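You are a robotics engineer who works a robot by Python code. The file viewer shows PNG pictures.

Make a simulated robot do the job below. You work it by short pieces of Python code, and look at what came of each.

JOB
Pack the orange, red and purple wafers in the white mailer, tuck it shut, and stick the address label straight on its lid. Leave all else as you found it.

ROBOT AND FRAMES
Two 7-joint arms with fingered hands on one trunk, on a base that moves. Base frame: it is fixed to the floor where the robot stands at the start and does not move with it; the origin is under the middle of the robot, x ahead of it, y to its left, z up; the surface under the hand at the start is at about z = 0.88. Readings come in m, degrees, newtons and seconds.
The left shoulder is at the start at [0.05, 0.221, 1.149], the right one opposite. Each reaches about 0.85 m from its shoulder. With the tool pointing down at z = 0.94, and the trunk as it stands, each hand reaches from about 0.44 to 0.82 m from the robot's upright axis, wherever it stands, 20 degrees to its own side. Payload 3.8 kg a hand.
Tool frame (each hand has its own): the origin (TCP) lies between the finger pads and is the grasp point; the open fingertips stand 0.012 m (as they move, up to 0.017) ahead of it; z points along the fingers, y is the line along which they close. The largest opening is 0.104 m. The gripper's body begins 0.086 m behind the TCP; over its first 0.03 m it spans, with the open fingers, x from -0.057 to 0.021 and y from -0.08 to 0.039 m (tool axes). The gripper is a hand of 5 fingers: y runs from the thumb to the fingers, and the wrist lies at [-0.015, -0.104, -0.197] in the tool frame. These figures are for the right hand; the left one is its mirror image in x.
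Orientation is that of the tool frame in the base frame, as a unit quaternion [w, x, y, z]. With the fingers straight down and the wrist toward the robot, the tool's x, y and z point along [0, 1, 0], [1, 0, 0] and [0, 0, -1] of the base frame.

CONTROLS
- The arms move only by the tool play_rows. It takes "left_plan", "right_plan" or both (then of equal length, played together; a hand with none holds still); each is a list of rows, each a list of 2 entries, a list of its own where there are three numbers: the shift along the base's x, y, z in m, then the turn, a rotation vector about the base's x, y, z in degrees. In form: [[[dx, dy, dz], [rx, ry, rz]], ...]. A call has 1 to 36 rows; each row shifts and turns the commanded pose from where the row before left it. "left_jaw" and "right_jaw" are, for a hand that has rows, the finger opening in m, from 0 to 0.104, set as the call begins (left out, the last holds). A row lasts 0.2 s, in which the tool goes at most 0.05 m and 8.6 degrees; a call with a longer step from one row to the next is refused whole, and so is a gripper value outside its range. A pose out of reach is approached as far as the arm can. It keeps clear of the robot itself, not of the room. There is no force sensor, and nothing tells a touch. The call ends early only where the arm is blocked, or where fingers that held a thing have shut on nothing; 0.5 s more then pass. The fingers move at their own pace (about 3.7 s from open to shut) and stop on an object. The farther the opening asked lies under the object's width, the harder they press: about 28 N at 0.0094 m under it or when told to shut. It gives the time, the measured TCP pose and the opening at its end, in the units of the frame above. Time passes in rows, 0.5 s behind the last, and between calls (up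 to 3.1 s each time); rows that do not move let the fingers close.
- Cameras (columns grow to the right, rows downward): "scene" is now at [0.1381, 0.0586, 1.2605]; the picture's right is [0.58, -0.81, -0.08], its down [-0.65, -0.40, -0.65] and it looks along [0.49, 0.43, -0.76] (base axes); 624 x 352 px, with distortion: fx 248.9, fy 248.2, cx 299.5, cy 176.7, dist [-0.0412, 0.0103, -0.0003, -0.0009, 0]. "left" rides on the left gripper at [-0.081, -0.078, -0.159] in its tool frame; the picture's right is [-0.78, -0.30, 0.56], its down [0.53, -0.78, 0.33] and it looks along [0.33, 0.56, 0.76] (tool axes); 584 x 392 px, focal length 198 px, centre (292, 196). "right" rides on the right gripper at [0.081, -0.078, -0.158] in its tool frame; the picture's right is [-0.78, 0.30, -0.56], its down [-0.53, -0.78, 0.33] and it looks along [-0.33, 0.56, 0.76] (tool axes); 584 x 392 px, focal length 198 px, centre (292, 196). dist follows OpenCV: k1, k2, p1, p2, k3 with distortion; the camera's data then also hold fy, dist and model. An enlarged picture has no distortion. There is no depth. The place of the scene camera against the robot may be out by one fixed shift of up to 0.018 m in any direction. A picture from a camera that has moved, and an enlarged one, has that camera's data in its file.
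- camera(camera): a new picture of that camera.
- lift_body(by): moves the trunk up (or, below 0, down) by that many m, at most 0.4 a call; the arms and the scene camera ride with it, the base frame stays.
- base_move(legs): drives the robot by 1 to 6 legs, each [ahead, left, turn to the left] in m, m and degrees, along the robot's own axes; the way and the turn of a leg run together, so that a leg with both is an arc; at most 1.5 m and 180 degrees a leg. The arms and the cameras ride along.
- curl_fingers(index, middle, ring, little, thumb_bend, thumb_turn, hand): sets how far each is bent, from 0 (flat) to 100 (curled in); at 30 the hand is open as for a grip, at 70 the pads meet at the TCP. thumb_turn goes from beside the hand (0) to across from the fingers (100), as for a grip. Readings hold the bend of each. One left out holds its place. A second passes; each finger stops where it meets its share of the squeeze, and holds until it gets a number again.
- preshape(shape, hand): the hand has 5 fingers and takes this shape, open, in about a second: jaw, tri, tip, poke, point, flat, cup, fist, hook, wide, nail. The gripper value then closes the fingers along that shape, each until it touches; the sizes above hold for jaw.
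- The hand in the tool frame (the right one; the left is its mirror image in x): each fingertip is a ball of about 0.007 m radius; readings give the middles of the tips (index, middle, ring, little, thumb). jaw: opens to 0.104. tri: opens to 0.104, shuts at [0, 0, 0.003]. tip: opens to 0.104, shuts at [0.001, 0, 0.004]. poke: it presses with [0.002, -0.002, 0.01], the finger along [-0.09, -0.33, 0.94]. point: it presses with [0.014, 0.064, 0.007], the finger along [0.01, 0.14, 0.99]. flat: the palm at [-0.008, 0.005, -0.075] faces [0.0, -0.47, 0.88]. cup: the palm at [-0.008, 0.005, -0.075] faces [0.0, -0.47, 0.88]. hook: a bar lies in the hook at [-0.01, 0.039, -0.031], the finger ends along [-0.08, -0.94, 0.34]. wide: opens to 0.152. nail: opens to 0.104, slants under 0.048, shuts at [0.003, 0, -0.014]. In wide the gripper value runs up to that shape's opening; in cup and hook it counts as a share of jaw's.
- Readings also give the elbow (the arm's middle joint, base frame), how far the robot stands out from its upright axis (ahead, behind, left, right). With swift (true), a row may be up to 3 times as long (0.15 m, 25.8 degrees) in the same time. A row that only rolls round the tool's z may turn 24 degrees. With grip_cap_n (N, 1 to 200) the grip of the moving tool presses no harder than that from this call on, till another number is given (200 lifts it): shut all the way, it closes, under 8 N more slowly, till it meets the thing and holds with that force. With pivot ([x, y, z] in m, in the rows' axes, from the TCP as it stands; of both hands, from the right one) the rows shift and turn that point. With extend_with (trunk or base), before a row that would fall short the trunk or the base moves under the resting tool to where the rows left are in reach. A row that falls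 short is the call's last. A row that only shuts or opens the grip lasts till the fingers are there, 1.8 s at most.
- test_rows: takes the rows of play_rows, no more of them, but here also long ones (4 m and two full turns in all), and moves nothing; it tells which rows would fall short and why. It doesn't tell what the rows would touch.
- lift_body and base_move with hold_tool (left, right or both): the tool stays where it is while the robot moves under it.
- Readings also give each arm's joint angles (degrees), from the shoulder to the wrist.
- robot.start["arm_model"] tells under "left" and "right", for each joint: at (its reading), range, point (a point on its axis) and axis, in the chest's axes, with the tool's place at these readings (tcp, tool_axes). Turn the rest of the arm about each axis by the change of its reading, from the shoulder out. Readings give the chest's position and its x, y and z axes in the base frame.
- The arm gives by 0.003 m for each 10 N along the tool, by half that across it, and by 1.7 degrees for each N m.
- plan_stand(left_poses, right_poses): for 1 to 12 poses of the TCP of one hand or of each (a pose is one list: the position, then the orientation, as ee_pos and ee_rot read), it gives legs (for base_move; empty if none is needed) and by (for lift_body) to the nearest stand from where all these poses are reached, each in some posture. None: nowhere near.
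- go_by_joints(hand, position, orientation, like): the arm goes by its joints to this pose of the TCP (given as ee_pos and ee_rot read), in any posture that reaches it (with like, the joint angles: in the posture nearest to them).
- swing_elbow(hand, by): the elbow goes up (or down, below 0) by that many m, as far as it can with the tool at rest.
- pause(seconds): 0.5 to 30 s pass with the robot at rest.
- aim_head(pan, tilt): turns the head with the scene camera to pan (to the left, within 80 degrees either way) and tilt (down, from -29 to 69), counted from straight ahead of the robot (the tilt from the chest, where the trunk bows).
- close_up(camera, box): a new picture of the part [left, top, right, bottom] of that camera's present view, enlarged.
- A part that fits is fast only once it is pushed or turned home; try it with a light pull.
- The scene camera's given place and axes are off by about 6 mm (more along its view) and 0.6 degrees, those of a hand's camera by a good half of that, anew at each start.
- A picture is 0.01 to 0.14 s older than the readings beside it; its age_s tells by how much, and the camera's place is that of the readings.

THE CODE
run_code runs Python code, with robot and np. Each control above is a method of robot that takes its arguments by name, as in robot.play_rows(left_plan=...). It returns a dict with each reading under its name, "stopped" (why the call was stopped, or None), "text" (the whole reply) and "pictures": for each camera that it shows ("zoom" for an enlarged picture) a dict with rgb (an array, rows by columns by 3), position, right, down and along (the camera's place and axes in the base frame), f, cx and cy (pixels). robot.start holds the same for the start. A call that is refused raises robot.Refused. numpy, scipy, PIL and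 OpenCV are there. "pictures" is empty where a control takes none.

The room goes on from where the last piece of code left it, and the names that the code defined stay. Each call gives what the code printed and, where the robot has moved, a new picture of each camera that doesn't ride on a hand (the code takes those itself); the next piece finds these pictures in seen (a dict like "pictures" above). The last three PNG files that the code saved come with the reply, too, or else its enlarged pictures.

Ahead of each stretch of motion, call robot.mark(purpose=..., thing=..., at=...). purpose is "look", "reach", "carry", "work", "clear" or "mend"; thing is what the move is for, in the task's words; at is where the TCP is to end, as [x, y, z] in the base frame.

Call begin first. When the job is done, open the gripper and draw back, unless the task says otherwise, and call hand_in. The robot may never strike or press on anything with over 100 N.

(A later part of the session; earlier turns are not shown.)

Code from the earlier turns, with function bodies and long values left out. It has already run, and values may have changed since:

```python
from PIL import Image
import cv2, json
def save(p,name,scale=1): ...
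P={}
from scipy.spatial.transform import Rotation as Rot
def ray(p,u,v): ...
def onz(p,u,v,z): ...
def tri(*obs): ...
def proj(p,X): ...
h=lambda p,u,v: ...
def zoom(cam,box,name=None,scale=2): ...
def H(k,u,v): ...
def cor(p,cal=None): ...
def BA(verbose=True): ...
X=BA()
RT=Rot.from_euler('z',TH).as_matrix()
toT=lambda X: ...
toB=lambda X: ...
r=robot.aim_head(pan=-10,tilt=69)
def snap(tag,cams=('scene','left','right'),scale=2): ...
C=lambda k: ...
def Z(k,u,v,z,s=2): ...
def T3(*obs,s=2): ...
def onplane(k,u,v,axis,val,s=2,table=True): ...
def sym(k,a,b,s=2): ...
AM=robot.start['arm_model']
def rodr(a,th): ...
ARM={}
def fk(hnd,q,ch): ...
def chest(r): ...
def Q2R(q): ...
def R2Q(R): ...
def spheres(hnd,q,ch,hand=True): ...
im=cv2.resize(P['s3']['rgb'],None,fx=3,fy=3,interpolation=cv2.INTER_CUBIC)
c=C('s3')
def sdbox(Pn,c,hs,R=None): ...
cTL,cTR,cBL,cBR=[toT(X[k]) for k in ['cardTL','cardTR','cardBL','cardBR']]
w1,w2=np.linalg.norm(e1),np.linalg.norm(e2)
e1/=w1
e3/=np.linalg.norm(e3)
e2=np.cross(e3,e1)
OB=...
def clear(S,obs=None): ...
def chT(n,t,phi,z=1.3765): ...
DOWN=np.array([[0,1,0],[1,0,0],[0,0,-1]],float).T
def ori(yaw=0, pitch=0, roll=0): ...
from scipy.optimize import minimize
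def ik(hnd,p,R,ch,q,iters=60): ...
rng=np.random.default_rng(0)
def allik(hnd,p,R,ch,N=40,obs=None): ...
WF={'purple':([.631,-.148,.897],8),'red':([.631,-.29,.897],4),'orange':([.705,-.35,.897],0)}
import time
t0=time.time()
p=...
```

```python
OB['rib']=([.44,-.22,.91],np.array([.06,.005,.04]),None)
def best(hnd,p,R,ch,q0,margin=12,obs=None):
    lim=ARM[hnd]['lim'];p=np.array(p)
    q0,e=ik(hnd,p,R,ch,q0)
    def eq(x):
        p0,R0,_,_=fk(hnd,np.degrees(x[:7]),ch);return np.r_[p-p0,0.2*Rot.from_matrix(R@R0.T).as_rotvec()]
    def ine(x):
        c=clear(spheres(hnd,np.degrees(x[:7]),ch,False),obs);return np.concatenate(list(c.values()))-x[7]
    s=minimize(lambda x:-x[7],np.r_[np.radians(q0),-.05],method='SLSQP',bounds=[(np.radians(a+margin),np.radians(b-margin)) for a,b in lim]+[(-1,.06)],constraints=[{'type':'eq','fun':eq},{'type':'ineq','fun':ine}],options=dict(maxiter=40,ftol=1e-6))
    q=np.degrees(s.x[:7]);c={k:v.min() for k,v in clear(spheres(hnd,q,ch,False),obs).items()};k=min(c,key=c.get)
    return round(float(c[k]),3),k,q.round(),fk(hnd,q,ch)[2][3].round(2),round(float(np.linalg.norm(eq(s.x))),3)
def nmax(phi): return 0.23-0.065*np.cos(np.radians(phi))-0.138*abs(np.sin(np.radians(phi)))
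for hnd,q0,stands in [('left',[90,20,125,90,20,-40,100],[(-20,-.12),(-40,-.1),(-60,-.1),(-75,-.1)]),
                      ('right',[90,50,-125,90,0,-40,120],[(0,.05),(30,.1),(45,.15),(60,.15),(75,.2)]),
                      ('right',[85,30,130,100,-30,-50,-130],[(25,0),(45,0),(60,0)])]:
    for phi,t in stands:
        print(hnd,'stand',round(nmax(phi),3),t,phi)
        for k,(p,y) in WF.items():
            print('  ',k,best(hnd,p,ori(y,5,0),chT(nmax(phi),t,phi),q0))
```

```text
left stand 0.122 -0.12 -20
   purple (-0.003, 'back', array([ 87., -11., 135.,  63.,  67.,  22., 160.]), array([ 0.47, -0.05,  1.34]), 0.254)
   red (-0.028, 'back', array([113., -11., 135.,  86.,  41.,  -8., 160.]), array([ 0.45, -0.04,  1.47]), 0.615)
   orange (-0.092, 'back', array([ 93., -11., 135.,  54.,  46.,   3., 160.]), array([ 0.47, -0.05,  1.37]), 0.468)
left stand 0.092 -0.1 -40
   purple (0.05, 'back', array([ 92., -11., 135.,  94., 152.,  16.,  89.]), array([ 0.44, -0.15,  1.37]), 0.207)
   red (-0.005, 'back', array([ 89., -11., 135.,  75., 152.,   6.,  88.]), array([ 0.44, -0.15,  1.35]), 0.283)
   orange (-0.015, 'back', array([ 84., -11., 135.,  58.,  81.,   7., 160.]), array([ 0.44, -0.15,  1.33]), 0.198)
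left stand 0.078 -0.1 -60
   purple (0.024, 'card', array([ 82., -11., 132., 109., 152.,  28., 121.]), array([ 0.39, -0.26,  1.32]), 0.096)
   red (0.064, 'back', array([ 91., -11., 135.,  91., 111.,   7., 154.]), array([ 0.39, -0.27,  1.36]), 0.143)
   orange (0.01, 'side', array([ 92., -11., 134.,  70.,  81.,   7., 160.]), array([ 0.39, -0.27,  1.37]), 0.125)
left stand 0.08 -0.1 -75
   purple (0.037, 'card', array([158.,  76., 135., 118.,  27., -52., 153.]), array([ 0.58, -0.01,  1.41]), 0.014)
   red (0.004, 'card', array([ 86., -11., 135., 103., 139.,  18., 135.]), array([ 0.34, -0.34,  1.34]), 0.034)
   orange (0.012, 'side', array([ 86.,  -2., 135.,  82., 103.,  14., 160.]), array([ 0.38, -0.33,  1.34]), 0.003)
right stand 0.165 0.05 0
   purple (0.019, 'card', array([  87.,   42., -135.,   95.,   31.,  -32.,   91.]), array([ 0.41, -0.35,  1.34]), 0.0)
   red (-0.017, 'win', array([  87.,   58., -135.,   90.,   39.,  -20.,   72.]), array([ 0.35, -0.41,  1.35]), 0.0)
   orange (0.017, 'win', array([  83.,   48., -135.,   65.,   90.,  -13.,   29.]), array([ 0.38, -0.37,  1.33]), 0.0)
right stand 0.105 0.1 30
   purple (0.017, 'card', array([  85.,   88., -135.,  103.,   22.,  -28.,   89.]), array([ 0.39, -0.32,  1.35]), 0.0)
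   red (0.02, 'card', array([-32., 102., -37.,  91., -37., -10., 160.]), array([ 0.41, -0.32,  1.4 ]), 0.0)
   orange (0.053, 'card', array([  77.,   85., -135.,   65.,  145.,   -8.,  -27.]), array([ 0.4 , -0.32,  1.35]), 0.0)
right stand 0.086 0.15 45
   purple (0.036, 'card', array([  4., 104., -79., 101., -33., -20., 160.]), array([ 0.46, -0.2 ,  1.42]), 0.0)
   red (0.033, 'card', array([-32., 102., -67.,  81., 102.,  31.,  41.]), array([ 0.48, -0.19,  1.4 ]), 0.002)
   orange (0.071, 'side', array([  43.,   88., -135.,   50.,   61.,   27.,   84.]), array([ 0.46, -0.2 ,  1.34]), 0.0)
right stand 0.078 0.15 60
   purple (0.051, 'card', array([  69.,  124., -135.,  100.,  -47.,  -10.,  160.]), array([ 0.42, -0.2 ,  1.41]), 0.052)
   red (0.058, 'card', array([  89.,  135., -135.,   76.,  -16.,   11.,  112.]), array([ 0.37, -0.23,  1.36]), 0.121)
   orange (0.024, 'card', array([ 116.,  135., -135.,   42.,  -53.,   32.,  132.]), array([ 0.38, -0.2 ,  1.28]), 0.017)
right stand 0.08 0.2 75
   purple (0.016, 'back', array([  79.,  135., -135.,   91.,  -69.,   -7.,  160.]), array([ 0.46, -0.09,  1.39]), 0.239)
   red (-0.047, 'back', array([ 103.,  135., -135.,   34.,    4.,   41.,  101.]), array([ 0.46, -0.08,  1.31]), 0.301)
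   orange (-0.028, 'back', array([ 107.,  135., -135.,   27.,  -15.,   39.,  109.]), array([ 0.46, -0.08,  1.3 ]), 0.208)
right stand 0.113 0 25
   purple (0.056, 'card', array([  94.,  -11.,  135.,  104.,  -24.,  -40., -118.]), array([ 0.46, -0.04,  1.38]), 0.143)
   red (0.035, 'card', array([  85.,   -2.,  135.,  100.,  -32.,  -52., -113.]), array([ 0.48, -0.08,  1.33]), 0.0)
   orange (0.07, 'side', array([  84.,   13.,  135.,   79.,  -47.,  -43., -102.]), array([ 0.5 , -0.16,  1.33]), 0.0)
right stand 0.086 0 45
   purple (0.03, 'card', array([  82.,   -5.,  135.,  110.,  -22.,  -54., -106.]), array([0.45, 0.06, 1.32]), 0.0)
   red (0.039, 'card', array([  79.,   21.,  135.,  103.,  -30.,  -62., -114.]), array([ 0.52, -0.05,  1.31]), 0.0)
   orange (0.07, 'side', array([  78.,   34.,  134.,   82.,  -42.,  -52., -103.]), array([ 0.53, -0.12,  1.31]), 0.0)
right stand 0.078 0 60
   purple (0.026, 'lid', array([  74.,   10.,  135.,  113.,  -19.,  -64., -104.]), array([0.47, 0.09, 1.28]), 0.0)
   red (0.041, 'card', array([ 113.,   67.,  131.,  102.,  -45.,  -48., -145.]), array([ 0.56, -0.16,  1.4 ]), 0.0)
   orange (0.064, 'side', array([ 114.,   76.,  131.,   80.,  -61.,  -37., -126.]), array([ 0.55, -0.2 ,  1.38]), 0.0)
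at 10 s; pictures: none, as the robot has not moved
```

```python
for hnd,q0,stands in [('left',[90,30,-125,90,0,-40,120],[(0,-.12),(-20,-.12),(-40,-.1),(-60,-.1)]),
                      ('left',[85,30,130,100,-30,-50,-130],[(-60,0),(-75,0)]),
                      ('right',[85,30,130,100,-30,-50,-130],[(45,-.08),(45,.06),(60,-.08),(60,.06),(75,-.05),(75,.05),(90,0)])]:
    for phi,t in stands:
        print(hnd,'stand',round(nmax(phi),3),t,phi)
        for k,(p,y) in WF.items():
            print('  ',k,best(hnd,p,ori(y,5,0),chT(nmax(phi),t,phi),q0))
```

```text
left stand 0.165 -0.12 0
   purple (0.034, 'card', array([  85.,   -0., -135.,   78.,   53.,  -51.,  115.]), array([0.46, 0.08, 1.33]), 0.0)
   red (0.006, 'card', array([ 57., -11., -90.,  50.,  24., -68.,  88.]), array([0.41, 0.02, 1.23]), 0.062)
   orange (-0.005, 'card', array([ 56., -11., -90.,  25.,  29., -48.,  74.]), array([0.41, 0.02, 1.22]), 0.218)
left stand 0.122 -0.12 -20
   purple (0.041, 'card', array([  82.,   26., -128.,   87.,   45.,  -57.,  118.]), array([0.49, 0.1 , 1.32]), 0.0)
   red (0.03, 'card', array([  78.,    1., -127.,   60.,   59.,  -55.,  108.]), array([ 0.47, -0.03,  1.3 ]), 0.0)
   orange (0.008, 'card', array([  62.,  -11., -131.,   14.,   88.,  -46.,   66.]), array([ 0.41, -0.07,  1.23]), 0.126)
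left stand 0.092 -0.1 -40
   purple (0.041, 'card', array([  84.,   49., -130.,   96.,   41.,  -59.,  125.]), array([0.53, 0.09, 1.33]), 0.0)
   red (0.038, 'card', array([  80.,   26., -125.,   73.,   54.,  -59.,  116.]), array([ 0.51, -0.03,  1.31]), 0.0)
   orange (0.01, 'side', array([  73.,    8., -124.,   31.,   74.,  -47.,   86.]), array([ 0.46, -0.1 ,  1.27]), 0.0)
left stand 0.078 -0.1 -60
   purple (0.041, 'card', array([  84.,   78., -135.,  109.,   32.,  -60.,  131.]), array([0.56, 0.07, 1.35]), 0.0)
   red (0.038, 'card', array([  82.,   54., -128.,   91.,   47.,  -61.,  127.]), array([ 0.56, -0.05,  1.33]), 0.0)
   orange (0.01, 'side', array([  81.,   43., -129.,   65.,   61.,  -49.,  109.]), array([ 0.54, -0.1 ,  1.32]), 0.0)
left stand 0.078 0 -60
   purple (0.061, 'back', array([ 95., -11., 135.,  97., -21.,  -7., -76.]), array([ 0.39, -0.17,  1.38]), 0.153)
   red (0.048, 'back', array([  89.,  -11.,  135.,   70.,   14.,   16., -109.]), array([ 0.39, -0.17,  1.35]), 0.154)
   orange (0.01, 'side', array([  72.,   -1.,  135.,   22.,   17.,   38., -113.]), array([ 0.42, -0.12,  1.26]), 0.0)
left stand 0.08 0 -75
   purple (0.012, 'card', array([ 87., -11., 135., 109., -35., -18., -52.]), array([ 0.34, -0.24,  1.34]), 0.043)
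   red (0.033, 'card', array([  91.,  -10.,  135.,   87.,   69.,    6., -160.]), array([ 0.34, -0.24,  1.36]), 0.078)
   orange (0.01, 'side', array([  81.,    0.,  134.,   58.,   42.,   21., -134.]), array([ 0.39, -0.22,  1.31]), 0.0)
right stand 0.086 -0.08 45
   purple (0.05, 'card', array([  90.,  -11.,  135.,  110.,  -19.,  -42., -108.]), array([0.43, 0.  , 1.35]), 0.067)
   red (0.034, 'card', array([  81.,    5.,  135.,  109.,  -24.,  -57., -109.]), array([ 0.48, -0.06,  1.31]), 0.0)
   orange (0.069, 'side', array([  83.,   22.,  134.,   91.,  -37.,  -48., -104.]), array([ 0.52, -0.14,  1.32]), 0.0)
right stand 0.086 0.06 45
   purple (0.04, 'card', array([  81.,    6.,  135.,  108.,  -25.,  -59., -112.]), array([0.49, 0.07, 1.31]), 0.0)
   red (0.039, 'card', array([  76.,   31.,  135.,   96.,  -35.,  -64., -115.]), array([ 0.53, -0.05,  1.3 ]), 0.0)
   orange (0.071, 'side', array([ 68.,  40., 133.,  73., -43., -57., -98.]), array([ 0.53, -0.1 ,  1.28]), 0.0)
right stand 0.078 -0.08 60
   purple (0.018, 'card', array([ 79.,  -2., 135., 114., -17., -54., -98.]), array([0.42, 0.06, 1.3 ]), 0.0)
   red (0.034, 'card', array([  69.,   18.,  135.,  110.,  -20.,  -68., -103.]), array([ 0.49, -0.03,  1.26]), 0.0)
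   orange (0.071, 'side', array([ 67.,  34., 134.,  91., -31., -60., -97.]), array([ 0.53, -0.09,  1.27]), 0.0)
right stand 0.078 0.06 60
   purple (0.021, 'lid', array([  68.,   19.,  135.,  109.,  -21.,  -70., -106.]), array([0.5 , 0.11, 1.26]), 0.0)
   red (0.04, 'card', array([ 109.,   74.,  129.,   93.,  -53.,  -50., -138.]), array([ 0.55, -0.13,  1.38]), 0.0)
   orange (0.066, 'side', array([ 107.,   84.,  135.,   69.,  -73.,  -39., -117.]), array([ 0.54, -0.18,  1.36]), 0.0)
right stand 0.08 -0.05 75
   purple (0.046, 'card', array([ 118.,   64.,  135.,  116.,  -24.,  -50., -156.]), array([ 0.59, -0.06,  1.41]), 0.0)
   red (0.041, 'card', array([ 106.,   77.,  129.,  104.,  -41.,  -57., -140.]), array([ 0.59, -0.13,  1.37]), 0.0)
   orange (0.065, 'side', array([  97.,   84.,  135.,   84.,  -53.,  -47., -123.]), array([ 0.58, -0.16,  1.36]), 0.0)
right stand 0.08 0.05 75
   purple (0.045, 'card', array([ 113.,   73.,  127.,  108.,  -39.,  -55., -147.]), array([ 0.59, -0.01,  1.38]), 0.0)
   red (0.04, 'card', array([  95.,   91.,  135.,   89.,  -55.,  -57., -134.]), array([ 0.57, -0.1 ,  1.35]), 0.0)
   orange (0.067, 'side', array([ 101.,  103.,  135.,   63.,  -73.,  -45., -114.]), array([ 0.55, -0.15,  1.34]), 0.0)
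right stand 0.092 0 90
   purple (0.045, 'card', array([  98.,   83.,  135.,  110.,  -36.,  -63., -141.]), array([0.61, 0.02, 1.36]), 0.0)
   red (0.04, 'card', array([  94.,  107.,  134.,   90.,  -54.,  -60., -135.]), array([ 0.59, -0.1 ,  1.35]), 0.0)
   orange (0.067, 'side', array([  98.,  117.,  135.,   65.,  -69.,  -48., -115.]), array([ 0.56, -0.14,  1.34]), 0.0)
at 10 s; pictures: none, as the robot has not moved
```

```python
ST=r
def chTab(r):
    p,R=chest(r);return toT(p),RT.T@R
def tips_sph(hnd,p,R,w=0.104):
    sx=1 if hnd=='right' else -1;S=[]
    for a in [(.006,w/2+.007,.003,.009),(-.028,w/2+.007,0,.009),(-.043,w/2+.007,-.019,.009),(0,-w/2-.007,.002,.009),(0,-w/4-.028,-.035,.014),(.008,.03+w/4,-.035,.012),(-.04,.03+w/4,-.04,.012)]:
        S.append(np.r_[p+R@[sx*a[0],a[1],a[2]],a[3]])
    return np.array(S)
def allsph(hnd,q,ch,w=0.104):
    p,R,_,_=fk(hnd,q,ch);return np.r_[spheres(hnd,q,ch),tips_sph(hnd,p,R,w)]
def minclear(hnd,q,ch,w=0.104,obs=None,body=True):
    S=allsph(hnd,q,ch,w);c={k:(v.min(),int(v.argmin())) for k,v in clear(S,obs).items()}
    if body:
        Sb=(S[7:,:3]-ch[0])@ch[1]
        for k,cc,hs in [('chest',[-.02,0,-.12],[.14,.155,.2]),('trunk',[-.08,0,-.7],[.175,.14,.4]),('head',[.02,0,.17],[.12,.1,.1])]:
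            v=sdbox(Sb,cc,np.array(hs)-.03)-.03-S[7:,3];c[k]=(v.min(),7+int(v.argmin()))
    k=min(c,key=lambda k:c[k][0]);return round(float(c[k][0]),3),k,c[k][1]
chL=chT(.078,-.095,-45); ch0=chTab(ST)
qr0=np.array(ST['right_joint angles']); ql0=np.array(ST['left_joint angles'])
for qp in [[-30,12,-10,75,70,-40,60],[-25,12,-10,60,70,-30,60],[-35,10,-10,90,70,-70,60]]:
    qp=np.array(qp,float)
    pe=fk('right',qp,ch0)[0];ps=fk('right',qr0,ch0)[0]
    print(qp,'at L',minclear('right',qp,chL,body=False),minclear('right',qp,chL),pe)
    for s in np.linspace(0,1,9):
        q=qr0+(qp-qr0)*s;p=fk('right',q,ch0)[0];u=(pe-ps)/np.linalg.norm(pe-ps)
        print('   ',p,round(np.linalg.norm(np.cross(p-ps,u)),2),minclear('right',q,ch0),minclear('right',q,ch0,body=False))
for k,(p,y) in WF.items():
    q=[85,45,-125,90,40,-60,120]
    for z in [.897,1.0,1.1,1.2,1.26]:
        b=best('left',[p[0],p[1],z],ori(y,5,-7),chL,q,margin=18);q=b[2];print(k,z,b)
```

```text
[-30.  12. -10.  75.  70. -40.  60.] at L (0.036, 'side', 27) (0.035, 'trunk', 29) [ 0.1351 -0.1227  0.7123]
    [ 0.3624 -0.0274  1.3953] 0.0 (0.075, 'win', 7) (0.075, 'win', 7)
    [0.3847 0.0025 1.3432] 0.05 (0.071, 'win', 7) (0.071, 'win', 7)
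    [0.4063 0.0213 1.2907] 0.1 (0.072, 'win', 7) (0.072, 'win', 7)
    [0.427  0.0259 1.2287] 0.13 (0.022, 'card', 34) (0.022, 'card', 34)
    [0.4393 0.0154 1.1483] 0.17 (-0.023, 'card', 29) (-0.023, 'card', 29)
    [ 0.4297 -0.0083  1.0462] 0.18 (-0.029, 'card', 26) (-0.029, 'card', 26)
    [ 0.3826 -0.0418  0.9281] 0.17 (-0.037, 'table', 38) (-0.037, 'table', 38)
    [ 0.2857 -0.0811  0.8091] 0.11 (-0.02, 'table', 35) (-0.02, 'table', 35)
    [ 0.1351 -0.1227  0.7123] 0.0 (0.035, 'trunk', 29) (0.089, 'table', 27)
[-25.  12. -10.  60.  70. -30.  60.] at L (0.025, 'side', 27) (0.025, 'side', 27) [ 0.1079 -0.1763  0.6432]
    [ 0.3624 -0.0274  1.3953] 0.0 (0.075, 'win', 7) (0.075, 'win', 7)
    [0.3948 0.0026 1.3483] 0.06 (0.071, 'win', 7) (0.071, 'win', 7)
    [0.4292 0.0181 1.2966] 0.11 (0.072, 'win', 7) (0.072, 'win', 7)
    [0.4626 0.0157 1.2286] 0.16 (0.037, 'card', 34) (0.037, 'card', 34)
    [ 0.4831 -0.0046  1.1347] 0.21 (-0.01, 'card', 28) (-0.01, 'card', 28)
    [ 0.4729 -0.0395  1.0134] 0.23 (-0.04, 'card', 24) (-0.04, 'card', 24)
    [ 0.4132 -0.0834  0.8752] 0.22 (-0.04, 'table', 30) (-0.04, 'table', 30)
    [ 0.2916 -0.1306  0.742 ] 0.14 (-0.048, 'table', 27) (-0.048, 'table', 27)
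    [ 0.1079 -0.1763  0.6432] 0.0 (0.05, 'trunk', 34) (0.126, 'table', 27)
[-35.  10. -10.  90.  70. -70.  60.] at L (0.086, 'side', 27) (-0.02, 'trunk', 34) [ 0.0914 -0.0286  0.8272]
    [ 0.3624 -0.0274  1.3953] 0.0 (0.075, 'win', 7) (0.075, 'win', 7)
    [ 0.371  -0.0049  1.3355] 0.04 (0.072, 'win', 7) (0.072, 'win', 7)
    [0.3743 0.0115 1.2773] 0.07 (0.075, 'win', 7) (0.075, 'win', 7)
    [0.3728 0.0204 1.216 ] 0.1 (0.039, 'card', 38) (0.039, 'card', 38)
    [0.3631 0.0215 1.1469] 0.12 (0.012, 'card', 37) (0.012, 'card', 37)
    [0.3381 0.0155 1.068 ] 0.13 (-0.004, 'card', 37) (-0.004, 'card', 37)
    [0.289  0.004  0.9821] 0.12 (-0.006, 'card', 37) (-0.006, 'card', 37)
    [ 0.208  -0.0111  0.8974] 0.08 (0.017, 'table', 37) (0.017, 'table', 37)
    [ 0.0914 -0.0286  0.8272] 0.0 (-0.02, 'trunk', 34) (0.068, 'table', 27)
purple 0.897 (0.041, 'card', array([  82.,   60., -129.,  100.,   32.,  -55.,  132.]), array([0.53, 0.11, 1.33]), 0.0)
purple 1.0 (0.041, 'card', array([  96.,   71., -128.,  114.,   41.,  -64.,  119.]), array([0.51, 0.16, 1.37]), 0.0)
purple 1.1 (0.108, 'card', array([ 109.,   78., -123.,  122.,   51.,  -75.,  107.]), array([0.5 , 0.19, 1.39]), 0.0)
purple 1.2 (0.15, 'back', array([ 119.,   80., -116.,  123.,   63.,  -87.,   99.]), array([0.49, 0.2 , 1.4 ]), 0.0)
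purple 1.26 (0.15, 'back', array([ 124.,   79., -111.,  121.,   69.,  -93.,   94.]), array([0.49, 0.2 , 1.41]), 0.0)
red 0.897 (0.039, 'card', array([  82.,   34., -129.,   80.,   48.,  -52.,  127.]), array([ 0.52, -0.02,  1.33]), 0.0)
red 1.0 (0.04, 'card', array([  97.,   42., -129.,   94.,   55.,  -60.,  122.]), array([0.53, 0.02, 1.39]), 0.0)
red 1.1 (0.056, 'win', array([ 109.,   47., -126.,  101.,   64.,  -68.,  114.]), array([0.53, 0.05, 1.43]), 0.0)
red 1.2 (0.056, 'win', array([ 119.,   49., -122.,  103.,   73.,  -77.,  106.]), array([0.52, 0.07, 1.47]), 0.0)
red 1.26 (0.056, 'win', array([ 124.,   49., -119.,  101.,   78.,  -82.,  101.]), array([0.51, 0.07, 1.48]), 0.0)
orange 0.897 (0.031, 'side', array([  73.,   23., -118.,   46.,   62.,  -44.,   99.]), array([ 0.49, -0.07,  1.28]), 0.0)
orange 1.0 (0.027, 'win', array([  87.,   33., -118.,   66.,   63.,  -54.,   99.]), array([ 0.52, -0.03,  1.35]), 0.0)
orange 1.1 (0.001, 'win', array([  98.,   38., -115.,   74.,   68.,  -63.,   94.]), array([ 0.53, -0.01,  1.4 ]), 0.0)
orange 1.2 (0.001, 'win', array([ 107.,   39., -112.,   76.,   74.,  -72.,   88.]), array([0.52, 0.  , 1.44]), 0.0)
orange 1.26 (0.001, 'win', array([ 112.,   38., -110.,   74.,   77.,  -77.,   84.]), array([0.52, 0.  , 1.46]), 0.0)
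at 10 s; pictures: none, as the robot has not moved
```

```python
from scipy.interpolate import PchipInterpolator
from scipy.spatial.transform import RotationSpline, Slerp
def path(wps,vmax=0.04,wmax=7.5,ease=(True,True),N=None):
    """wps: list of (pos,R). smooth, monotone interpolation -> list of poses (without the first)"""
    Pp=np.array([w[0] for w in wps],float);Rs=Rot.from_matrix(np.array([w[1] for w in wps]))
    qs=Rs.as_quat()
    for i in range(1,len(qs)):
        if qs[i]@qs[i-1]<0:qs[i]*=-1
    d=np.maximum(np.linalg.norm(np.diff(Pp,axis=0),axis=1)/vmax,np.degrees((Rs[1:]*Rs[:-1].inv()).magnitude())/wmax)+1e-3
    s=np.r_[0,np.cumsum(d)];f=PchipInterpolator(s,np.c_[Pp,qs])
    ss=np.linspace(0,s[-1],800);F=f(ss);Rr=Rot.from_quat(F[:,3:])
    dd=np.maximum(np.linalg.norm(np.diff(F[:,:3],axis=0),axis=1)/vmax,np.degrees((Rr[1:]*Rr[:-1].inv()).magnitude())/wmax)+1e-9
    c=np.r_[0,np.cumsum(dd)]
    def wts(n):
        w=np.ones(n)
        if n>=4:
            if ease[0]:w[0]=.45;w[1]=.8
            if ease[1]:w[-1]=.35;w[-2]=min(w[-2],.7)
        return w
    n=N or 1
    while N is None and wts(n).sum()<c[-1]-1e-4:n+=1
    w=np.cumsum(wts(n));F=f(np.interp(w/w[-1]*c[-1],c,ss))
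    return [(x[:3],Rot.from_quat(x[3:]).as_matrix()) for x in F]
def sim(hnd,poses,ch,q,w=.104,show=1,obs=None):
    Qs=[]
    for i,(p,R) in enumerate(poses):
        q,e=ik(hnd,p,R,ch,q);Qs.append(q)
        if show and (i%show==0 or i==len(poses)-1):print(i,p.round(3),q.round(),round(e,3),minclear(hnd,q,ch,w,obs),fk(hnd,q,ch)[2][3].round(2))
    return Qs
noT=[k for k in OB if k!='table']
SW=[]
for k,q in [('purple',[82,60,-129,100,32,-55,132]),('orange',[73,23,-118,46,62,-44,99])]:
    p,y=WF[k]
    wp=[(p,ori(y,5,-7)),([min(p[0]+.015,.69),p[1]+.02,.97],ori(y,5,-7)),([.62,-.04,1.15],ori(-30,5,-3)),([.53,.08,1.215],ori(-70,0,0)),([.42,.14,1.215],ori(-90,0,0)),([.385,.14,1.15],ori(-90,0,0)),([.392,.14,.9],ori(-90,0,0))]
    Qs=sim('left',path(wp),chL,q,.06,2,noT);SW+=[allsph('left',q,chL,.06)[4:] for q in Qs[::2]]
SW=np.concatenate(SW)
```

```text
0 [ 0.636 -0.144  0.913] [  84.   62. -129.  102.   34.  -55.  129.] 0.0 (0.037, 'card', 23) [0.52 0.12 1.34]
2 [ 0.646 -0.125  0.98 ] [  94.   73. -129.  112.   38.  -60.  118.] 0.0 (0.044, 'card', 23) [0.51 0.17 1.37]
4 [ 0.641 -0.097  1.053] [ 105.   89. -127.  122.   44.  -63.   93.] 0.0 (0.082, 'back', 38) [0.47 0.24 1.37]
6 [ 0.631 -0.069  1.11 ] [ 110.  103. -120.  127.   54.  -65.   63.] 0.0 (0.082, 'back', 38) [0.42 0.28 1.35]
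8 [ 0.619 -0.037  1.153] [ 112.  113. -111.  130.   67.  -67.   36.] 0.0 (0.09, 'back', 38) [0.38 0.31 1.33]
10 [0.596 0.005 1.186] [ 114.  125. -103.  133.   81.  -70.    9.] 0.0 (0.095, 'lid', 35) [0.33 0.33 1.31]
12 [0.561 0.049 1.209] [116. 136. -96. 134.  95. -76. -16.] 0.0 (0.068, 'lid', 35) [0.28 0.33 1.29]
14 [0.512 0.094 1.215] [117. 146. -91. 134. 107. -87. -38.] 0.0 (0.039, 'lid', 35) [0.23 0.33 1.27]
16 [0.445 0.133 1.215] [ 158.  147.  -94.  134.  107. -115.  -34.] 0.038 (0.078, 'lid', 10) [0.31 0.24 1.16]
18 [0.39  0.14  1.175] [ 128.  147.  -85.  139.  119. -115.  -40.] 0.137 (0.056, 'lid', 33) [0.24 0.31 1.24]
20 [0.385 0.14  1.097] [  18.  147.  -99.  138.  164.  -37. -148.] 0.034 (0.04, 'lid', 25) [0.32 0.24 1.59]
22 [0.386 0.14  1.019] [  45.  140. -117.  135.  163.  -27. -133.] 0.0 (0.024, 'lid', 29) [0.28 0.31 1.51]
24 [0.389 0.14  0.941] [  59.  127. -132.  124.  164.  -21. -137.] 0.0 (0.014, 'lid', 23) [0.31 0.33 1.44]
26 [0.392 0.14  0.9  ] [  70.  122. -143.  117.  164.  -20. -139.] 0.0 (0.011, 'lid', 23) [0.32 0.34 1.4 ]
0 [ 0.702 -0.347  0.914] [  76.   26. -118.   53.   61.  -46.  101.] 0.0 (0.022, 'back', 37) [ 0.5  -0.06  1.3 ]
2 [ 0.688 -0.325  0.979] [  87.   37. -120.   74.   58.  -54.  105.] 0.0 (0.037, 'back', 37) [ 0.53 -0.01  1.35]
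4 [ 0.672 -0.271  1.032] [  96.   51. -121.   93.   56.  -58.  103.] 0.0 (0.049, 'back', 38) [0.53 0.06 1.38]
6 [ 0.66  -0.204  1.072] [ 104.   68. -124.  108.   55.  -60.   92.] 0.0 (0.058, 'back', 38) [0.52 0.14 1.39]
8 [ 0.646 -0.135  1.105] [ 112.   86. -124.  119.   56.  -62.   73.] 0.0 (0.067, 'back', 38) [0.48 0.23 1.38]
10 [ 0.629 -0.066  1.137] [ 116.  106. -119.  127.   62.  -66.   48.] 0.0 (0.081, 'back', 38) [0.41 0.29 1.34]
12 [ 0.603 -0.005  1.172] [ 117.  123. -109.  133.   74.  -70.   19.] 0.0 (0.101, 'lid', 36) [0.34 0.32 1.31]
14 [0.575 0.034 1.199] [ 118.  133. -101.  134.   88.  -75.   -6.] 0.0 (0.074, 'lid', 35) [0.3  0.33 1.29]
16 [0.539 0.072 1.214] [120. 141. -95. 134. 101. -84. -27.] 0.0 (0.055, 'lid', 35) [0.26 0.33 1.27]
18 [0.48  0.115 1.215] [ 131.  147.  -93.  134.  106. -104.  -40.] 0.018 (0.036, 'lid', 32) [0.25 0.31 1.23]
20 [0.409 0.14  1.209] [ 128.  147.  -82.  136.  121. -115.  -41.] 0.113 (0.071, 'lid', 33) [0.24 0.31 1.24]
22 [0.385 0.14  1.136] [  16.  147.  -95.  134.  164.  -48. -142.] 0.059 (0.028, 'lid', 26) [0.32 0.23 1.6 ]
24 [0.385 0.14  1.058] [  41.  147. -110.  138.  164.  -32. -130.] 0.017 (0.023, 'lid', 29) [0.26 0.29 1.54]
26 [0.387 0.14  0.98 ] [  51.  133. -124.  130.  164.  -24. -135.] 0.0 (0.017, 'lid', 23) [0.3  0.32 1.48]
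28 [0.391 0.14  0.914] [  66.  124. -139.  119.  164.  -20. -139.] 0.0 (0.012, 'lid', 23) [0.32 0.33 1.42]
29 [0.392 0.14  0.9  ] [  70.  122. -143.  117.  164.  -20. -139.] 0.0 (0.011, 'lid', 23) [0.32 0.34 1.4 ]
at 10 s; pictures: none, as the robot has not moved
```

```python
SW=[]
for k,q in [('purple',[82,60,-129,100,32,-55,132]),('orange',[73,23,-118,46,62,-44,99])]:
    p,y=WF[k]
    wp=[(p,ori(y,5,-7)),([min(p[0]+.015,.69),p[1]+.0,1.0],ori(y,5,-7)),([.65,p[1]+.03,1.15],ori(y,5,-7)),([.64,-.04,1.22],ori(-20,5,-3)),([.62,.14,1.22],ori(-90,0,0))]
    Qs=sim('left',path(wp),chL,q,.06,4,noT);SW+=[allsph('left',q,chL,.06)[4:] for q in Qs[::2]]
SW=np.concatenate(SW)
chs=[chL,chT(0,0,-45),chT(.04,-.05,-45),chT(0,0,-30),ch0,chT(-.1,-.095,-45)]
def cons(x):
    q=np.degrees(x);out=[]
    for ch in chs:
        S=allsph('right',q,ch);out+= [v[2:]-.045 for v in clear(S).values()]
    S=allsph('right',q,chL)
    out.append((np.linalg.norm(S[:,None,:3]-SW[None,:,:3],axis=2)-SW[None,:,3]).min(1)-S[:,3]-.06)
    Sb=(S[7:,:3]-chL[0])@chL[1]
    for cc,hs in [([-.02,0,-.12],[.14,.155,.2]),([-.08,0,-.7],[.175,.14,.4]),([.02,0,.17],[.12,.1,.1])]:
        out.append(sdbox(Sb,cc,np.array(hs)-.03)-.03-S[7:,3]-.03)
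    return np.concatenate(out)
lim=ARM['right']['lim'];sols=[]
for i in range(12):
    x0=np.radians(np.clip(qr0+rng.normal(0,25,7)*(i>0),lim[:,0]+8,lim[:,1]-8))
    s=minimize(lambda x:np.sum(((x-np.radians(qr0))*[1,1,1,1,.6,.6,.5])**2),x0,method='SLSQP',bounds=np.radians(lim+[8,-8]),constraints=[{'type':'ineq','fun':cons}],options=dict(maxiter=50))
    q=np.degrees(s.x);p,R,pts,_=fk('right',q,chL)
    print(round(s.fun,2),round(cons(s.x).min(),3),q.round(),p.round(2),pts[3].round(2),pts[5].round(2));sols.append(q)
```

```text
0 [ 0.634 -0.148  0.914] [  84.   62. -129.  102.   34.  -56.  129.] 0.0 (0.035, 'card', 23) [0.53 0.12 1.34]
4 [ 0.648 -0.142  1.062] [ 104.   77. -125.  117.   48.  -69.  109.] 0.0 (0.076, 'back', 37) [0.5  0.19 1.38]
8 [ 0.646 -0.085  1.195] [ 119.   96. -114.  126.   61.  -82.   76.] 0.0 (0.076, 'back', 38) [0.45 0.26 1.36]
12 [ 0.636 -0.009  1.22 ] [ 123.  115. -106.  126.   75.  -79.   27.] 0.0 (0.073, 'back', 38) [0.38 0.3  1.32]
16 [0.627 0.069 1.22 ] [ 125.  126. -101.  117.   94.  -83.  -21.] 0.0 (0.086, 'back', 38) [0.34 0.32 1.29]
20 [0.621 0.134 1.22 ] [127. 126. -99. 103. 107. -98. -57.] 0.0 (0.106, 'back', 29) [0.34 0.31 1.28]
21 [0.62 0.14 1.22] [ 127.  125.  -99.  101.  108. -100.  -60.] 0.0 (0.104, 'back', 22) [0.34 0.31 1.29]
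0 [ 0.703 -0.35   0.914] [  76.   25. -118.   51.   61.  -46.  100.] 0.0 (0.021, 'back', 37) [ 0.5  -0.06  1.3 ]
4 [ 0.676 -0.346  1.058] [  95.   38. -117.   80.   63.  -62.  102.] 0.0 (0.005, 'win', 27) [ 0.53 -0.01  1.38]
8 [ 0.646 -0.274  1.177] [ 111.   56. -115.  104.   67.  -75.   97.] 0.0 (0.076, 'back', 38) [0.53 0.09 1.43]
12 [ 0.643 -0.125  1.212] [ 122.   89. -115.  122.   66.  -80.   70.] 0.0 (0.073, 'back', 38) [0.47 0.24 1.38]
16 [0.635 0.023 1.22 ] [ 126.  121. -105.  126.   76.  -81.   19.] 0.0 (0.074, 'back', 38) [0.36 0.31 1.3 ]
20 [0.627 0.101 1.22 ] [ 128.  129. -100.  115.   95.  -88.  -27.] 0.0 (0.086, 'back', 38) [0.33 0.32 1.27]
24 [0.621 0.138 1.22 ] [ 129.  126. -100.  102.  106.  -99.  -57.] 0.0 (0.103, 'lid', 10) [0.34 0.31 1.28]
25 [0.62 0.14 1.22] [ 130.  126. -100.  101.  107. -101.  -60.] 0.0 (0.102, 'lid', 9) [0.34 0.31 1.28]
0.01 -0.124 [ 103.   12.  -64.  107.   71. -107.   85.] [ 0.39 -0.29  1.4 ] [ 0.1  -0.48  1.45] [ 0.29 -0.25  1.59]
0.46 -0.0 [ 122.  -15.  -68.   90.   60. -107.   86.] [ 0.45 -0.14  1.47] [ 0.16 -0.35  1.53] [ 0.3  -0.06  1.61]
0.46 -0.0 [ 122.  -15.  -68.   90.   60. -107.   86.] [ 0.45 -0.14  1.47] [ 0.16 -0.35  1.53] [ 0.3  -0.06  1.61]
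0.46 -0.0 [ 122.  -15.  -68.   90.   60. -107.   86.] [ 0.45 -0.14  1.47] [ 0.16 -0.35  1.53] [ 0.3  -0.06  1.61]
0.81 -0.126 [ 96.  16. -35. 136.  93. -95. 134.] [ 0.24 -0.13  1.48] [ 0.08 -0.5   1.43] [ 0.09 -0.23  1.62]
1.26 -0.431 [ 80.  58. -54. 100.  18. -89. 106.] [ 0.23 -0.8   1.44] [-0.11 -0.55  1.36] [ 0.17 -0.6   1.51]
0.72 -0.191 [  85.   22.  -41.   73.   90. -107.   62.] [ 0.39 -0.46  1.41] [ 0.06 -0.52  1.37] [ 0.3  -0.57  1.59]
0.46 -0.0 [ 122.  -15.  -68.   90.   60. -107.   86.] [ 0.45 -0.14  1.47] [ 0.16 -0.35  1.53] [ 0.3  -0.06  1.61]
0.46 -0.0 [ 122.  -15.  -68.   90.   60. -107.   86.] [ 0.45 -0.14  1.47] [ 0.16 -0.35  1.53] [ 0.3  -0.06  1.61]
0.46 -0.0 [ 122.  -15.  -68.   90.   60. -107.   86.] [ 0.45 -0.14  1.47] [ 0.16 -0.35  1.53] [ 0.3  -0.06  1.61]
1.75 -0.081 [ 140.   -7. -103.   59.   78. -102.   75.] [ 0.46 -0.43  1.55] [ 0.11 -0.35  1.59] [ 0.41 -0.26  1.68]
0.46 -0.0 [ 122.  -15.  -68.   90.   60. -107.   86.] [ 0.45 -0.14  1.47] [ 0.16 -0.35  1.53] [ 0.3  -0.06  1.61]
at 10 s; pictures: none, as the robot has not moved
```

```python
qpark,e=ik('right',np.array([.44,-.15,1.53]),ori(-15,-8,0),chL,[132,-15,-68,92,60,-107,86]);print(qpark,e,[minclear('right',qpark,c) for c in chs],fk('right',qpark,chL)[2][3])
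for s in np.linspace(0,1,5):print(minclear('right',qr0+(qpark-qr0)*s,ch0))
b=best('left',[.645,-.148,1.24],ori(8,5,-7),chL,[119,70,-116,123,63,-87,99],margin=18);print(b)
qh,e=ik('left',np.array([.645,-.148,1.24]),ori(8,5,-7),chL,b[2]);print(qh)
for s in np.linspace(0,1,9):
    q=ql0+(qh-ql0)*s;print(fk('left',q,ch0)[0],minclear('left',q,ch0))
for c in chs:print(minclear('left',qh,c))
```

```text
[123.7534 -10.5739 -58.6549  76.9083  77.0868 -99.1259  60.0921] 2.6956693541370388e-05 [(0.028, 'win', 7), (0.077, 'head', 18), (0.073, 'win', 7), (0.077, 'head', 18), (0.077, 'head', 18), (0.028, 'win', 7)] [ 0.1439 -0.3628  1.5465]
(0.075, 'win', 7)
(0.086, 'head', 22)
(0.077, 'head', 22)
(0.075, 'head', 22)
(0.077, 'head', 18)
(0.136, 'back', array([ 123.,   79., -114.,  120.,   67.,  -90.,   94.]), array([0.49, 0.2 , 1.41]), 0.0)
[ 123.0614   79.1596 -113.8884  119.617    67.1538  -89.6689   93.9291]
[0.5091 0.303  1.3324] (0.151, 'lid', 35)
[0.5141 0.2683 1.3314] (0.147, 'lid', 35)
[0.5162 0.2428 1.3267] (0.143, 'lid', 35)
[0.5168 0.2269 1.3183] (0.135, 'lid', 35)
[0.5167 0.2201 1.3068] (0.124, 'lid', 35)
[0.5162 0.2214 1.2929] (0.11, 'lid', 35)
[0.5149 0.2292 1.2768] (0.094, 'lid', 35)
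[0.5123 0.2415 1.259 ] (0.077, 'lid', 35)
[0.5081 0.2561 1.2395] (0.059, 'lid', 35)
(0.068, 'back', 37)
(0.099, 'card', 35)
(0.106, 'back', 37)
(0.067, 'lid', 35)
(0.059, 'lid', 35)
(0.094, 'card', 33)
at 10 s; pictures: none, as the robot has not moved
```

```python
def upd(r,show=('left','right')):
    global ST;ST=r
    if r.get('stopped'):print('STOPPED:',r['stopped'])
    ch=chTab(r);b=r['robot x, y, heading']
    if show:print('t',r['time'],'base',toT([b[0],b[1],0])[:2],round(b[2]-12.9,1),'chest',ch[0])
    for hnd in show:
        p,R=pose(hnd)
        print(hnd,p,'ypr',Rot.from_matrix(R@DOWN.T).as_euler('ZYX',degrees=True).round(1),'w',r[hnd+'_width'],'q',r[hnd+'_joint angles'],'elb',toT(r[hnd+'_elbow']).round(3),minclear(hnd,r[hnd+'_joint angles'],ch,r[hnd+'_width'],[k for k in OB if k!='table']))
    return r
def pose(hnd,r=None):
    r=r or ST;return toT(r[hnd+'_ee_pos']),RT.T@Q2R(r[hnd+'_ee_rot'])
def mark(pur,thing,p): robot.mark(purpose=pur,thing=thing,at=[round(float(v),4) for v in toB(p)])
CMD={}
def gbj(hnd,p,R,like):
    r=robot.go_by_joints(hand=hnd,position=[float(v) for v in toB(p)],orientation=R2Q(RT@R),like=[float(v) for v in like])
    CMD[hnd]=(np.array(p,float),R);return upd(r,[hnd])
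qpark=np.array([126,-15,-62,78,70,-100,65.]);print([minclear('right',qpark,c) for c in chs])
p,R,_,_=fk('right',qpark,ch0)
mark('clear','right arm, from the side wall',p)
r=gbj('right',p,R,qpark)
qh,e=ik('left',np.array([.635,-.148,1.25]),ori(8,5,-7),chL,[122,72,-118,121,67,-88,100]);print(qh)
p,R,_,_=fk('left',qh,ch0)
mark('reach','purple wafer',[.631,-.153,.897])
r=gbj('left',p,R,qh);print(r['text'][:300])
```

```text
[(0.047, 'head', 17), (0.047, 'head', 17), (0.047, 'head', 17), (0.047, 'head', 17), (0.047, 'head', 17), (0.047, 'head', 17)]
t 11.9 base [ 0.0007 -0.0002] -13.1 chest [-0.0291  0.0075  1.3769]
right [0.337  0.1684 1.5159] ypr [ 13.9 -14.6  -4.8] w 0.1035 q [149.7, -8.1, -85.1, 78.0, 99.9, -78.5, 67.0] elb [ 0.113 -0.182  1.623] (0.012, 'head', 9)
[ 126.7998   78.982  -115.8506  121.1098   68.6437  -91.2041   94.7686]
t 15.5 base [ 0.0007 -0.0002] -13.1 chest [-0.0298  0.0064  1.3756]
left [0.5002 0.2517 1.2495] ypr [40.3  5.1 -7. ] w 0.1036 q [121.6, 79.5, -110.0, 121.3, 68.0, -92.4, 94.7] elb [0.194 0.471 1.408] (0.07, 'lid', 35)
time: 15.5
left_ee_pos: [0.4314, 0.357, 1.2495]
left_ee_rot: [0.044, 0.312, 0.947, -0.061]
left_width: 0.1036
left_shape: jaw
left_bend: [30.0, 30.0, 30.0, 30.0, 30.0, 97.0]
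left_fingertips: [[-0.0057, 0.0575, 0.0035], [0.0111, 0.0591, 0.0038], [0.0286, 0.0596, -0.0006], [0.0428, 0.0573, -0.0189], [
at 15 s; pictures: scene
```

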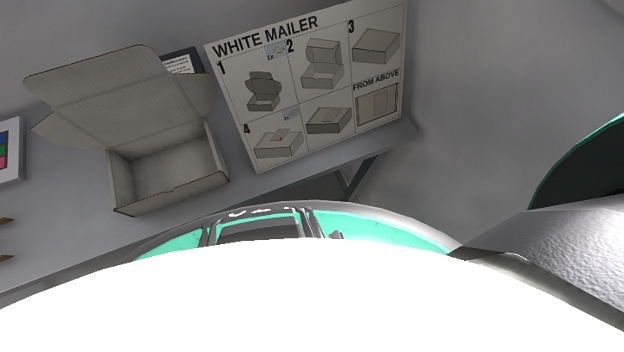

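```python
print([minclear('right',ST['right_joint angles'],c,body=False) for c in chs])
print([minclear('left',ST['left_joint angles'],c,body=False) for c in chs])
if min(minclear('right',ST['right_joint angles'],c,body=False)[0] for c in chs)>0.03:
    upd(robot.aim_head(pan=48,tilt=42),[])
    r=upd(robot.base_move(legs=[[0,0,-31.9],[0.122,-0.012,0]]))
    print(r['text'][:200],r['stands out'])
    snap('c')
```

```text
[(0.082, 'win', 7), (0.177, 'win', 7), (0.127, 'win', 7), (0.173, 'win', 1), (0.158, 'win', 0), (0.082, 'win', 7)]
[(0.079, 'back', 37), (0.105, 'card', 35), (0.117, 'back', 37), (0.074, 'lid', 35), (0.071, 'lid', 35), (0.099, 'card', 33)]
t 20.9 base [ 0.0799 -0.0954] -45.1 chest [ 0.0578 -0.0741  1.3757]
left [ 0.6354 -0.1502  1.248 ] ypr [ 8.1  5.  -6.9] w 0.1036 q [121.5, 79.4, -110.0, 121.2, 68.0, -92.3, 94.7] elb [0.49  0.196 1.408] (0.078, 'back', 37)
right [ 0.454  -0.1341  1.5159] ypr [-18.3 -14.5  -4.8] w 0.1035 q [149.8, -8.0, -85.2, 78.1, 100.0, -78.5, 67.1] elb [ 0.08  -0.309  1.622] (0.012, 'head', 9)
time: 20.9
left_ee_pos: [0.6529, -0.0046, 1.248]
left_ee_rot: [0.025, 0.562, 0.823, -0.07]
left_width: 0.1036
left_shape: jaw
left_bend: [30.0, 30.0, 30.0, 30.0, 30.0, 97.0]
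left_fingertips: [[-0.0057 [0.484, 0.356, 0.573, 0.344]
at 21 s; pictures: scene, cs.png, cl.png, cr.png
```

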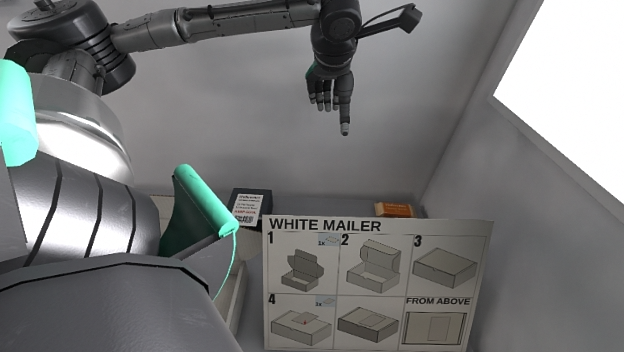

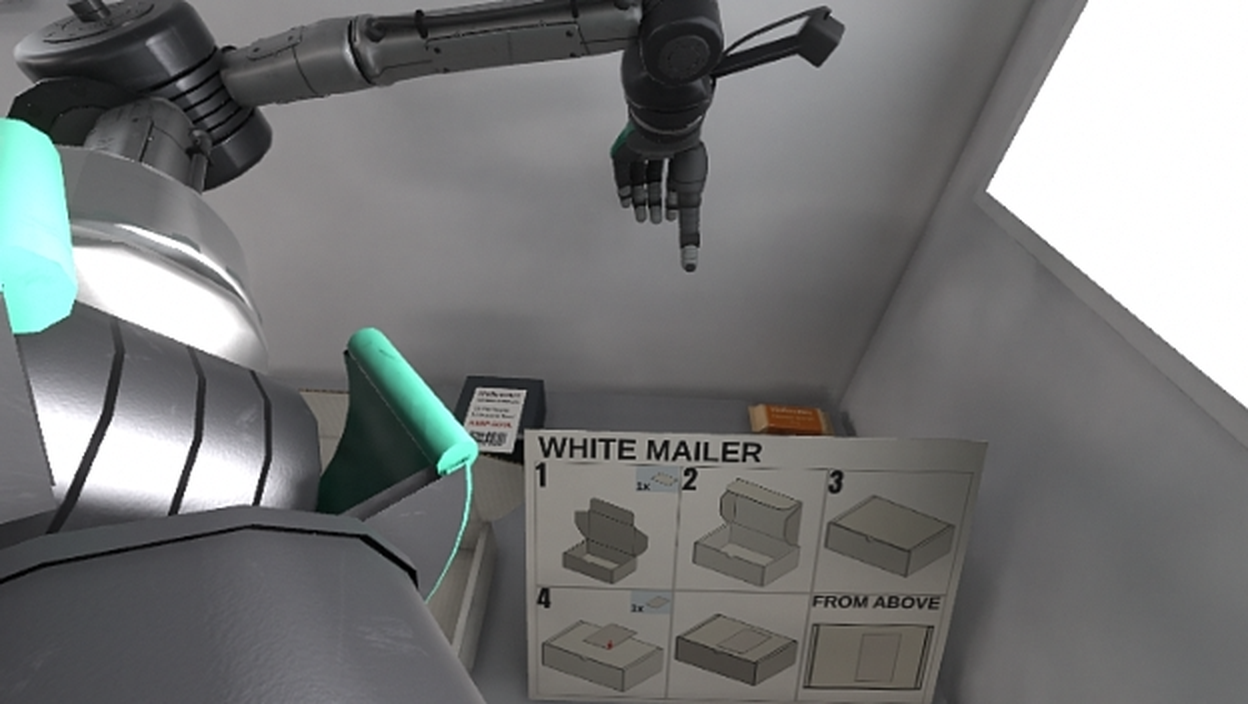

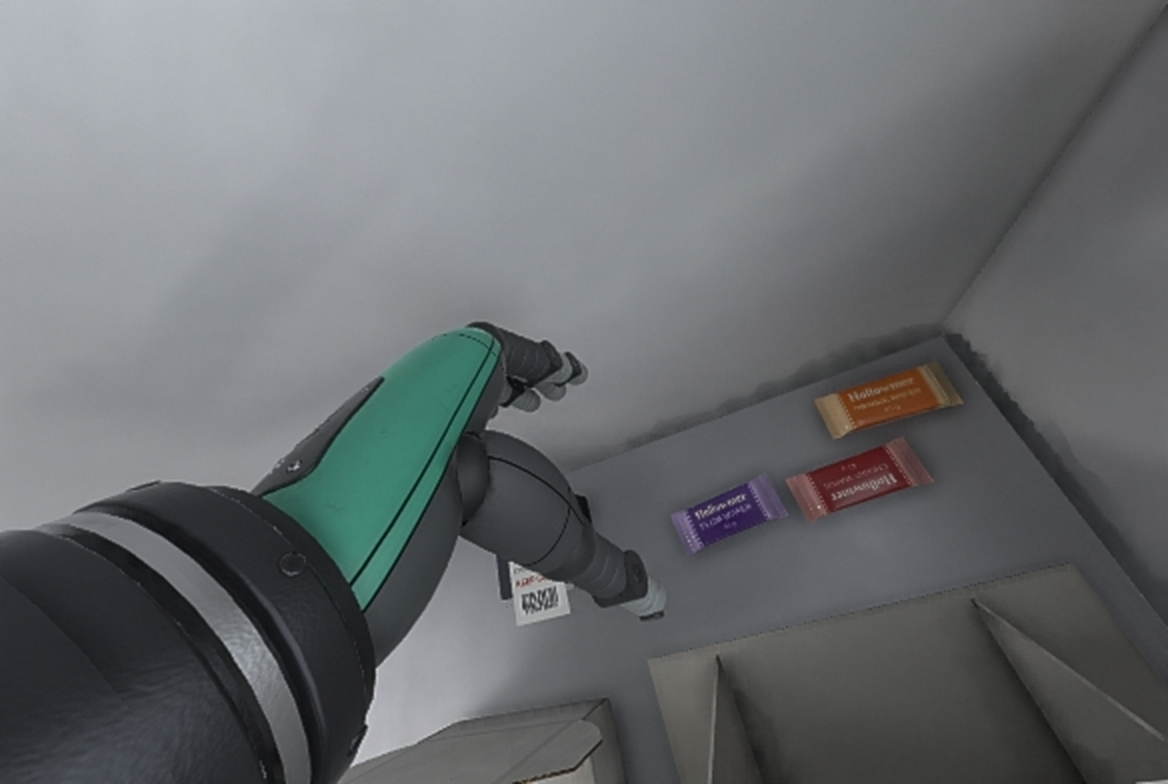

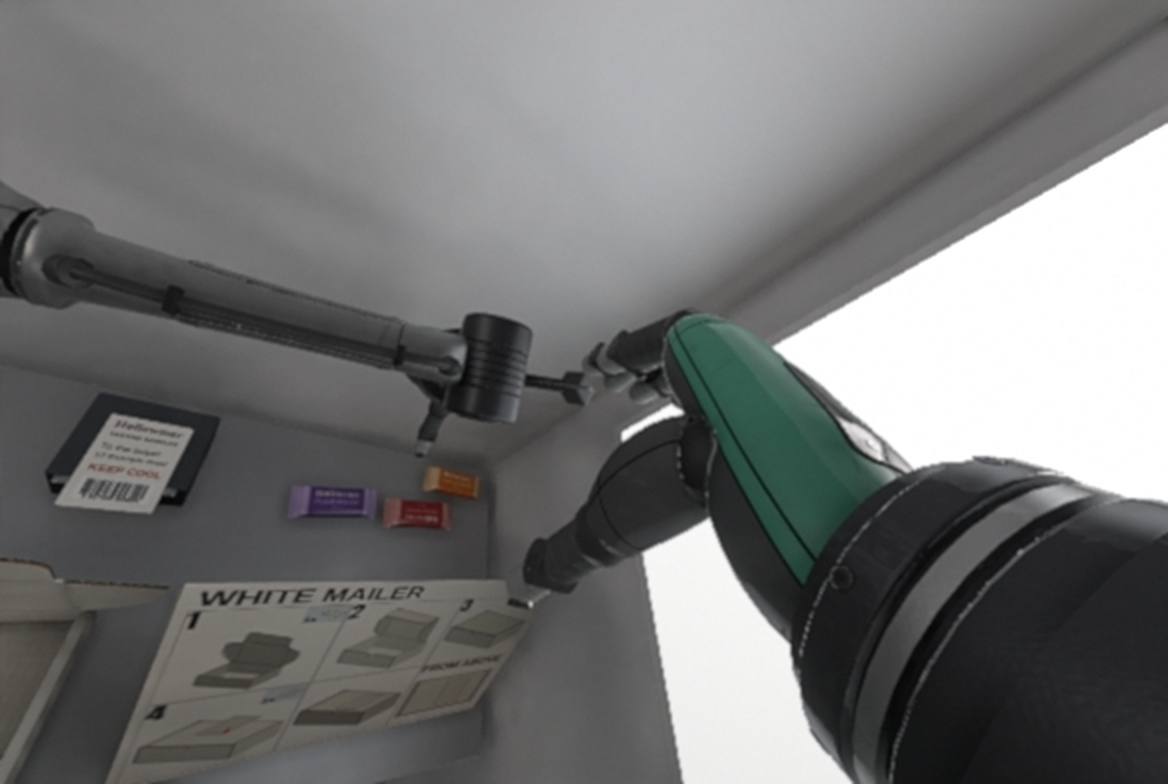

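```python
zoom('left',[328,165,492,285],'cw')
def rows_from(hnd,poses):
    p0,R0=CMD[hnd];rows=[]
    for p,R in poses:
        rows.append([[float(v) for v in toB(p-p0)],[float(v) for v in toB(np.degrees(Rot.from_matrix(R@R0.T).as_rotvec()))]]);p0,R0=p,R
    return rows
def play(left=None,right=None,show=None,**kw):
    a={}
    for hnd,ps in (('left',left),('right',right)):
        if ps is not None:a[hnd+'_plan']=rows_from(hnd,ps)
    r=robot.play_rows(**a,**kw)
    hs=[h for h,ps in (('left',left),('right',right)) if ps is not None]
    upd(r,hs if show is None else show)
    for hnd,ps in (('left',left),('right',right)):
        if ps is not None:
            CMD[hnd]=(np.array(ps[-1][0],float),ps[-1][1])
            if r['stopped']:CMD[hnd]=pose(hnd)
    ex=[l for l in r['text'].split('\n') if l.split(':')[0] not in r]
    if ex:print(ex)
    return r
def go(hnd,wps,vmax=.04,wmax=7.5,**kw):
    return play(**{hnd:path([CMD[hnd]]+[(np.array(p,float),R) for p,R in wps],vmax,wmax)},**kw)
r=go('left',[([.64,-.15,1.06],ori(8,5,-7))],left_jaw=0.076)
print(ik('left',*CMD['left'],chTab(ST),[121.5, 79.4, -110.0, 121.2, 68.0, -92.3, 94.7]))
snap('d',['left'])
```

```text
STOPPED: stopped in row 11 (left hand): the arm was blocked; the commanded pose is now the measured one
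t 24.5 base [ 0.0806 -0.0929] -45.1 chest [ 0.0526 -0.0741  1.3746]
left [ 0.7059 -0.4566  1.1073] ypr [-14.8   2.8  -6.7] w 0.0675 q [89.9, 18.1, -107.3, 44.0, 73.6, -55.8, 69.0] elb [ 0.488 -0.106  1.366] (-0.056, 'side', 27)
(array([  91.6504,   17.6201, -111.5838,   44.1034,   77.0331,  -54.4893,   69.6383]), np.float64(9.93438725729113e-05))
at 25 s; pictures: scene, cw.png, dl.png
```

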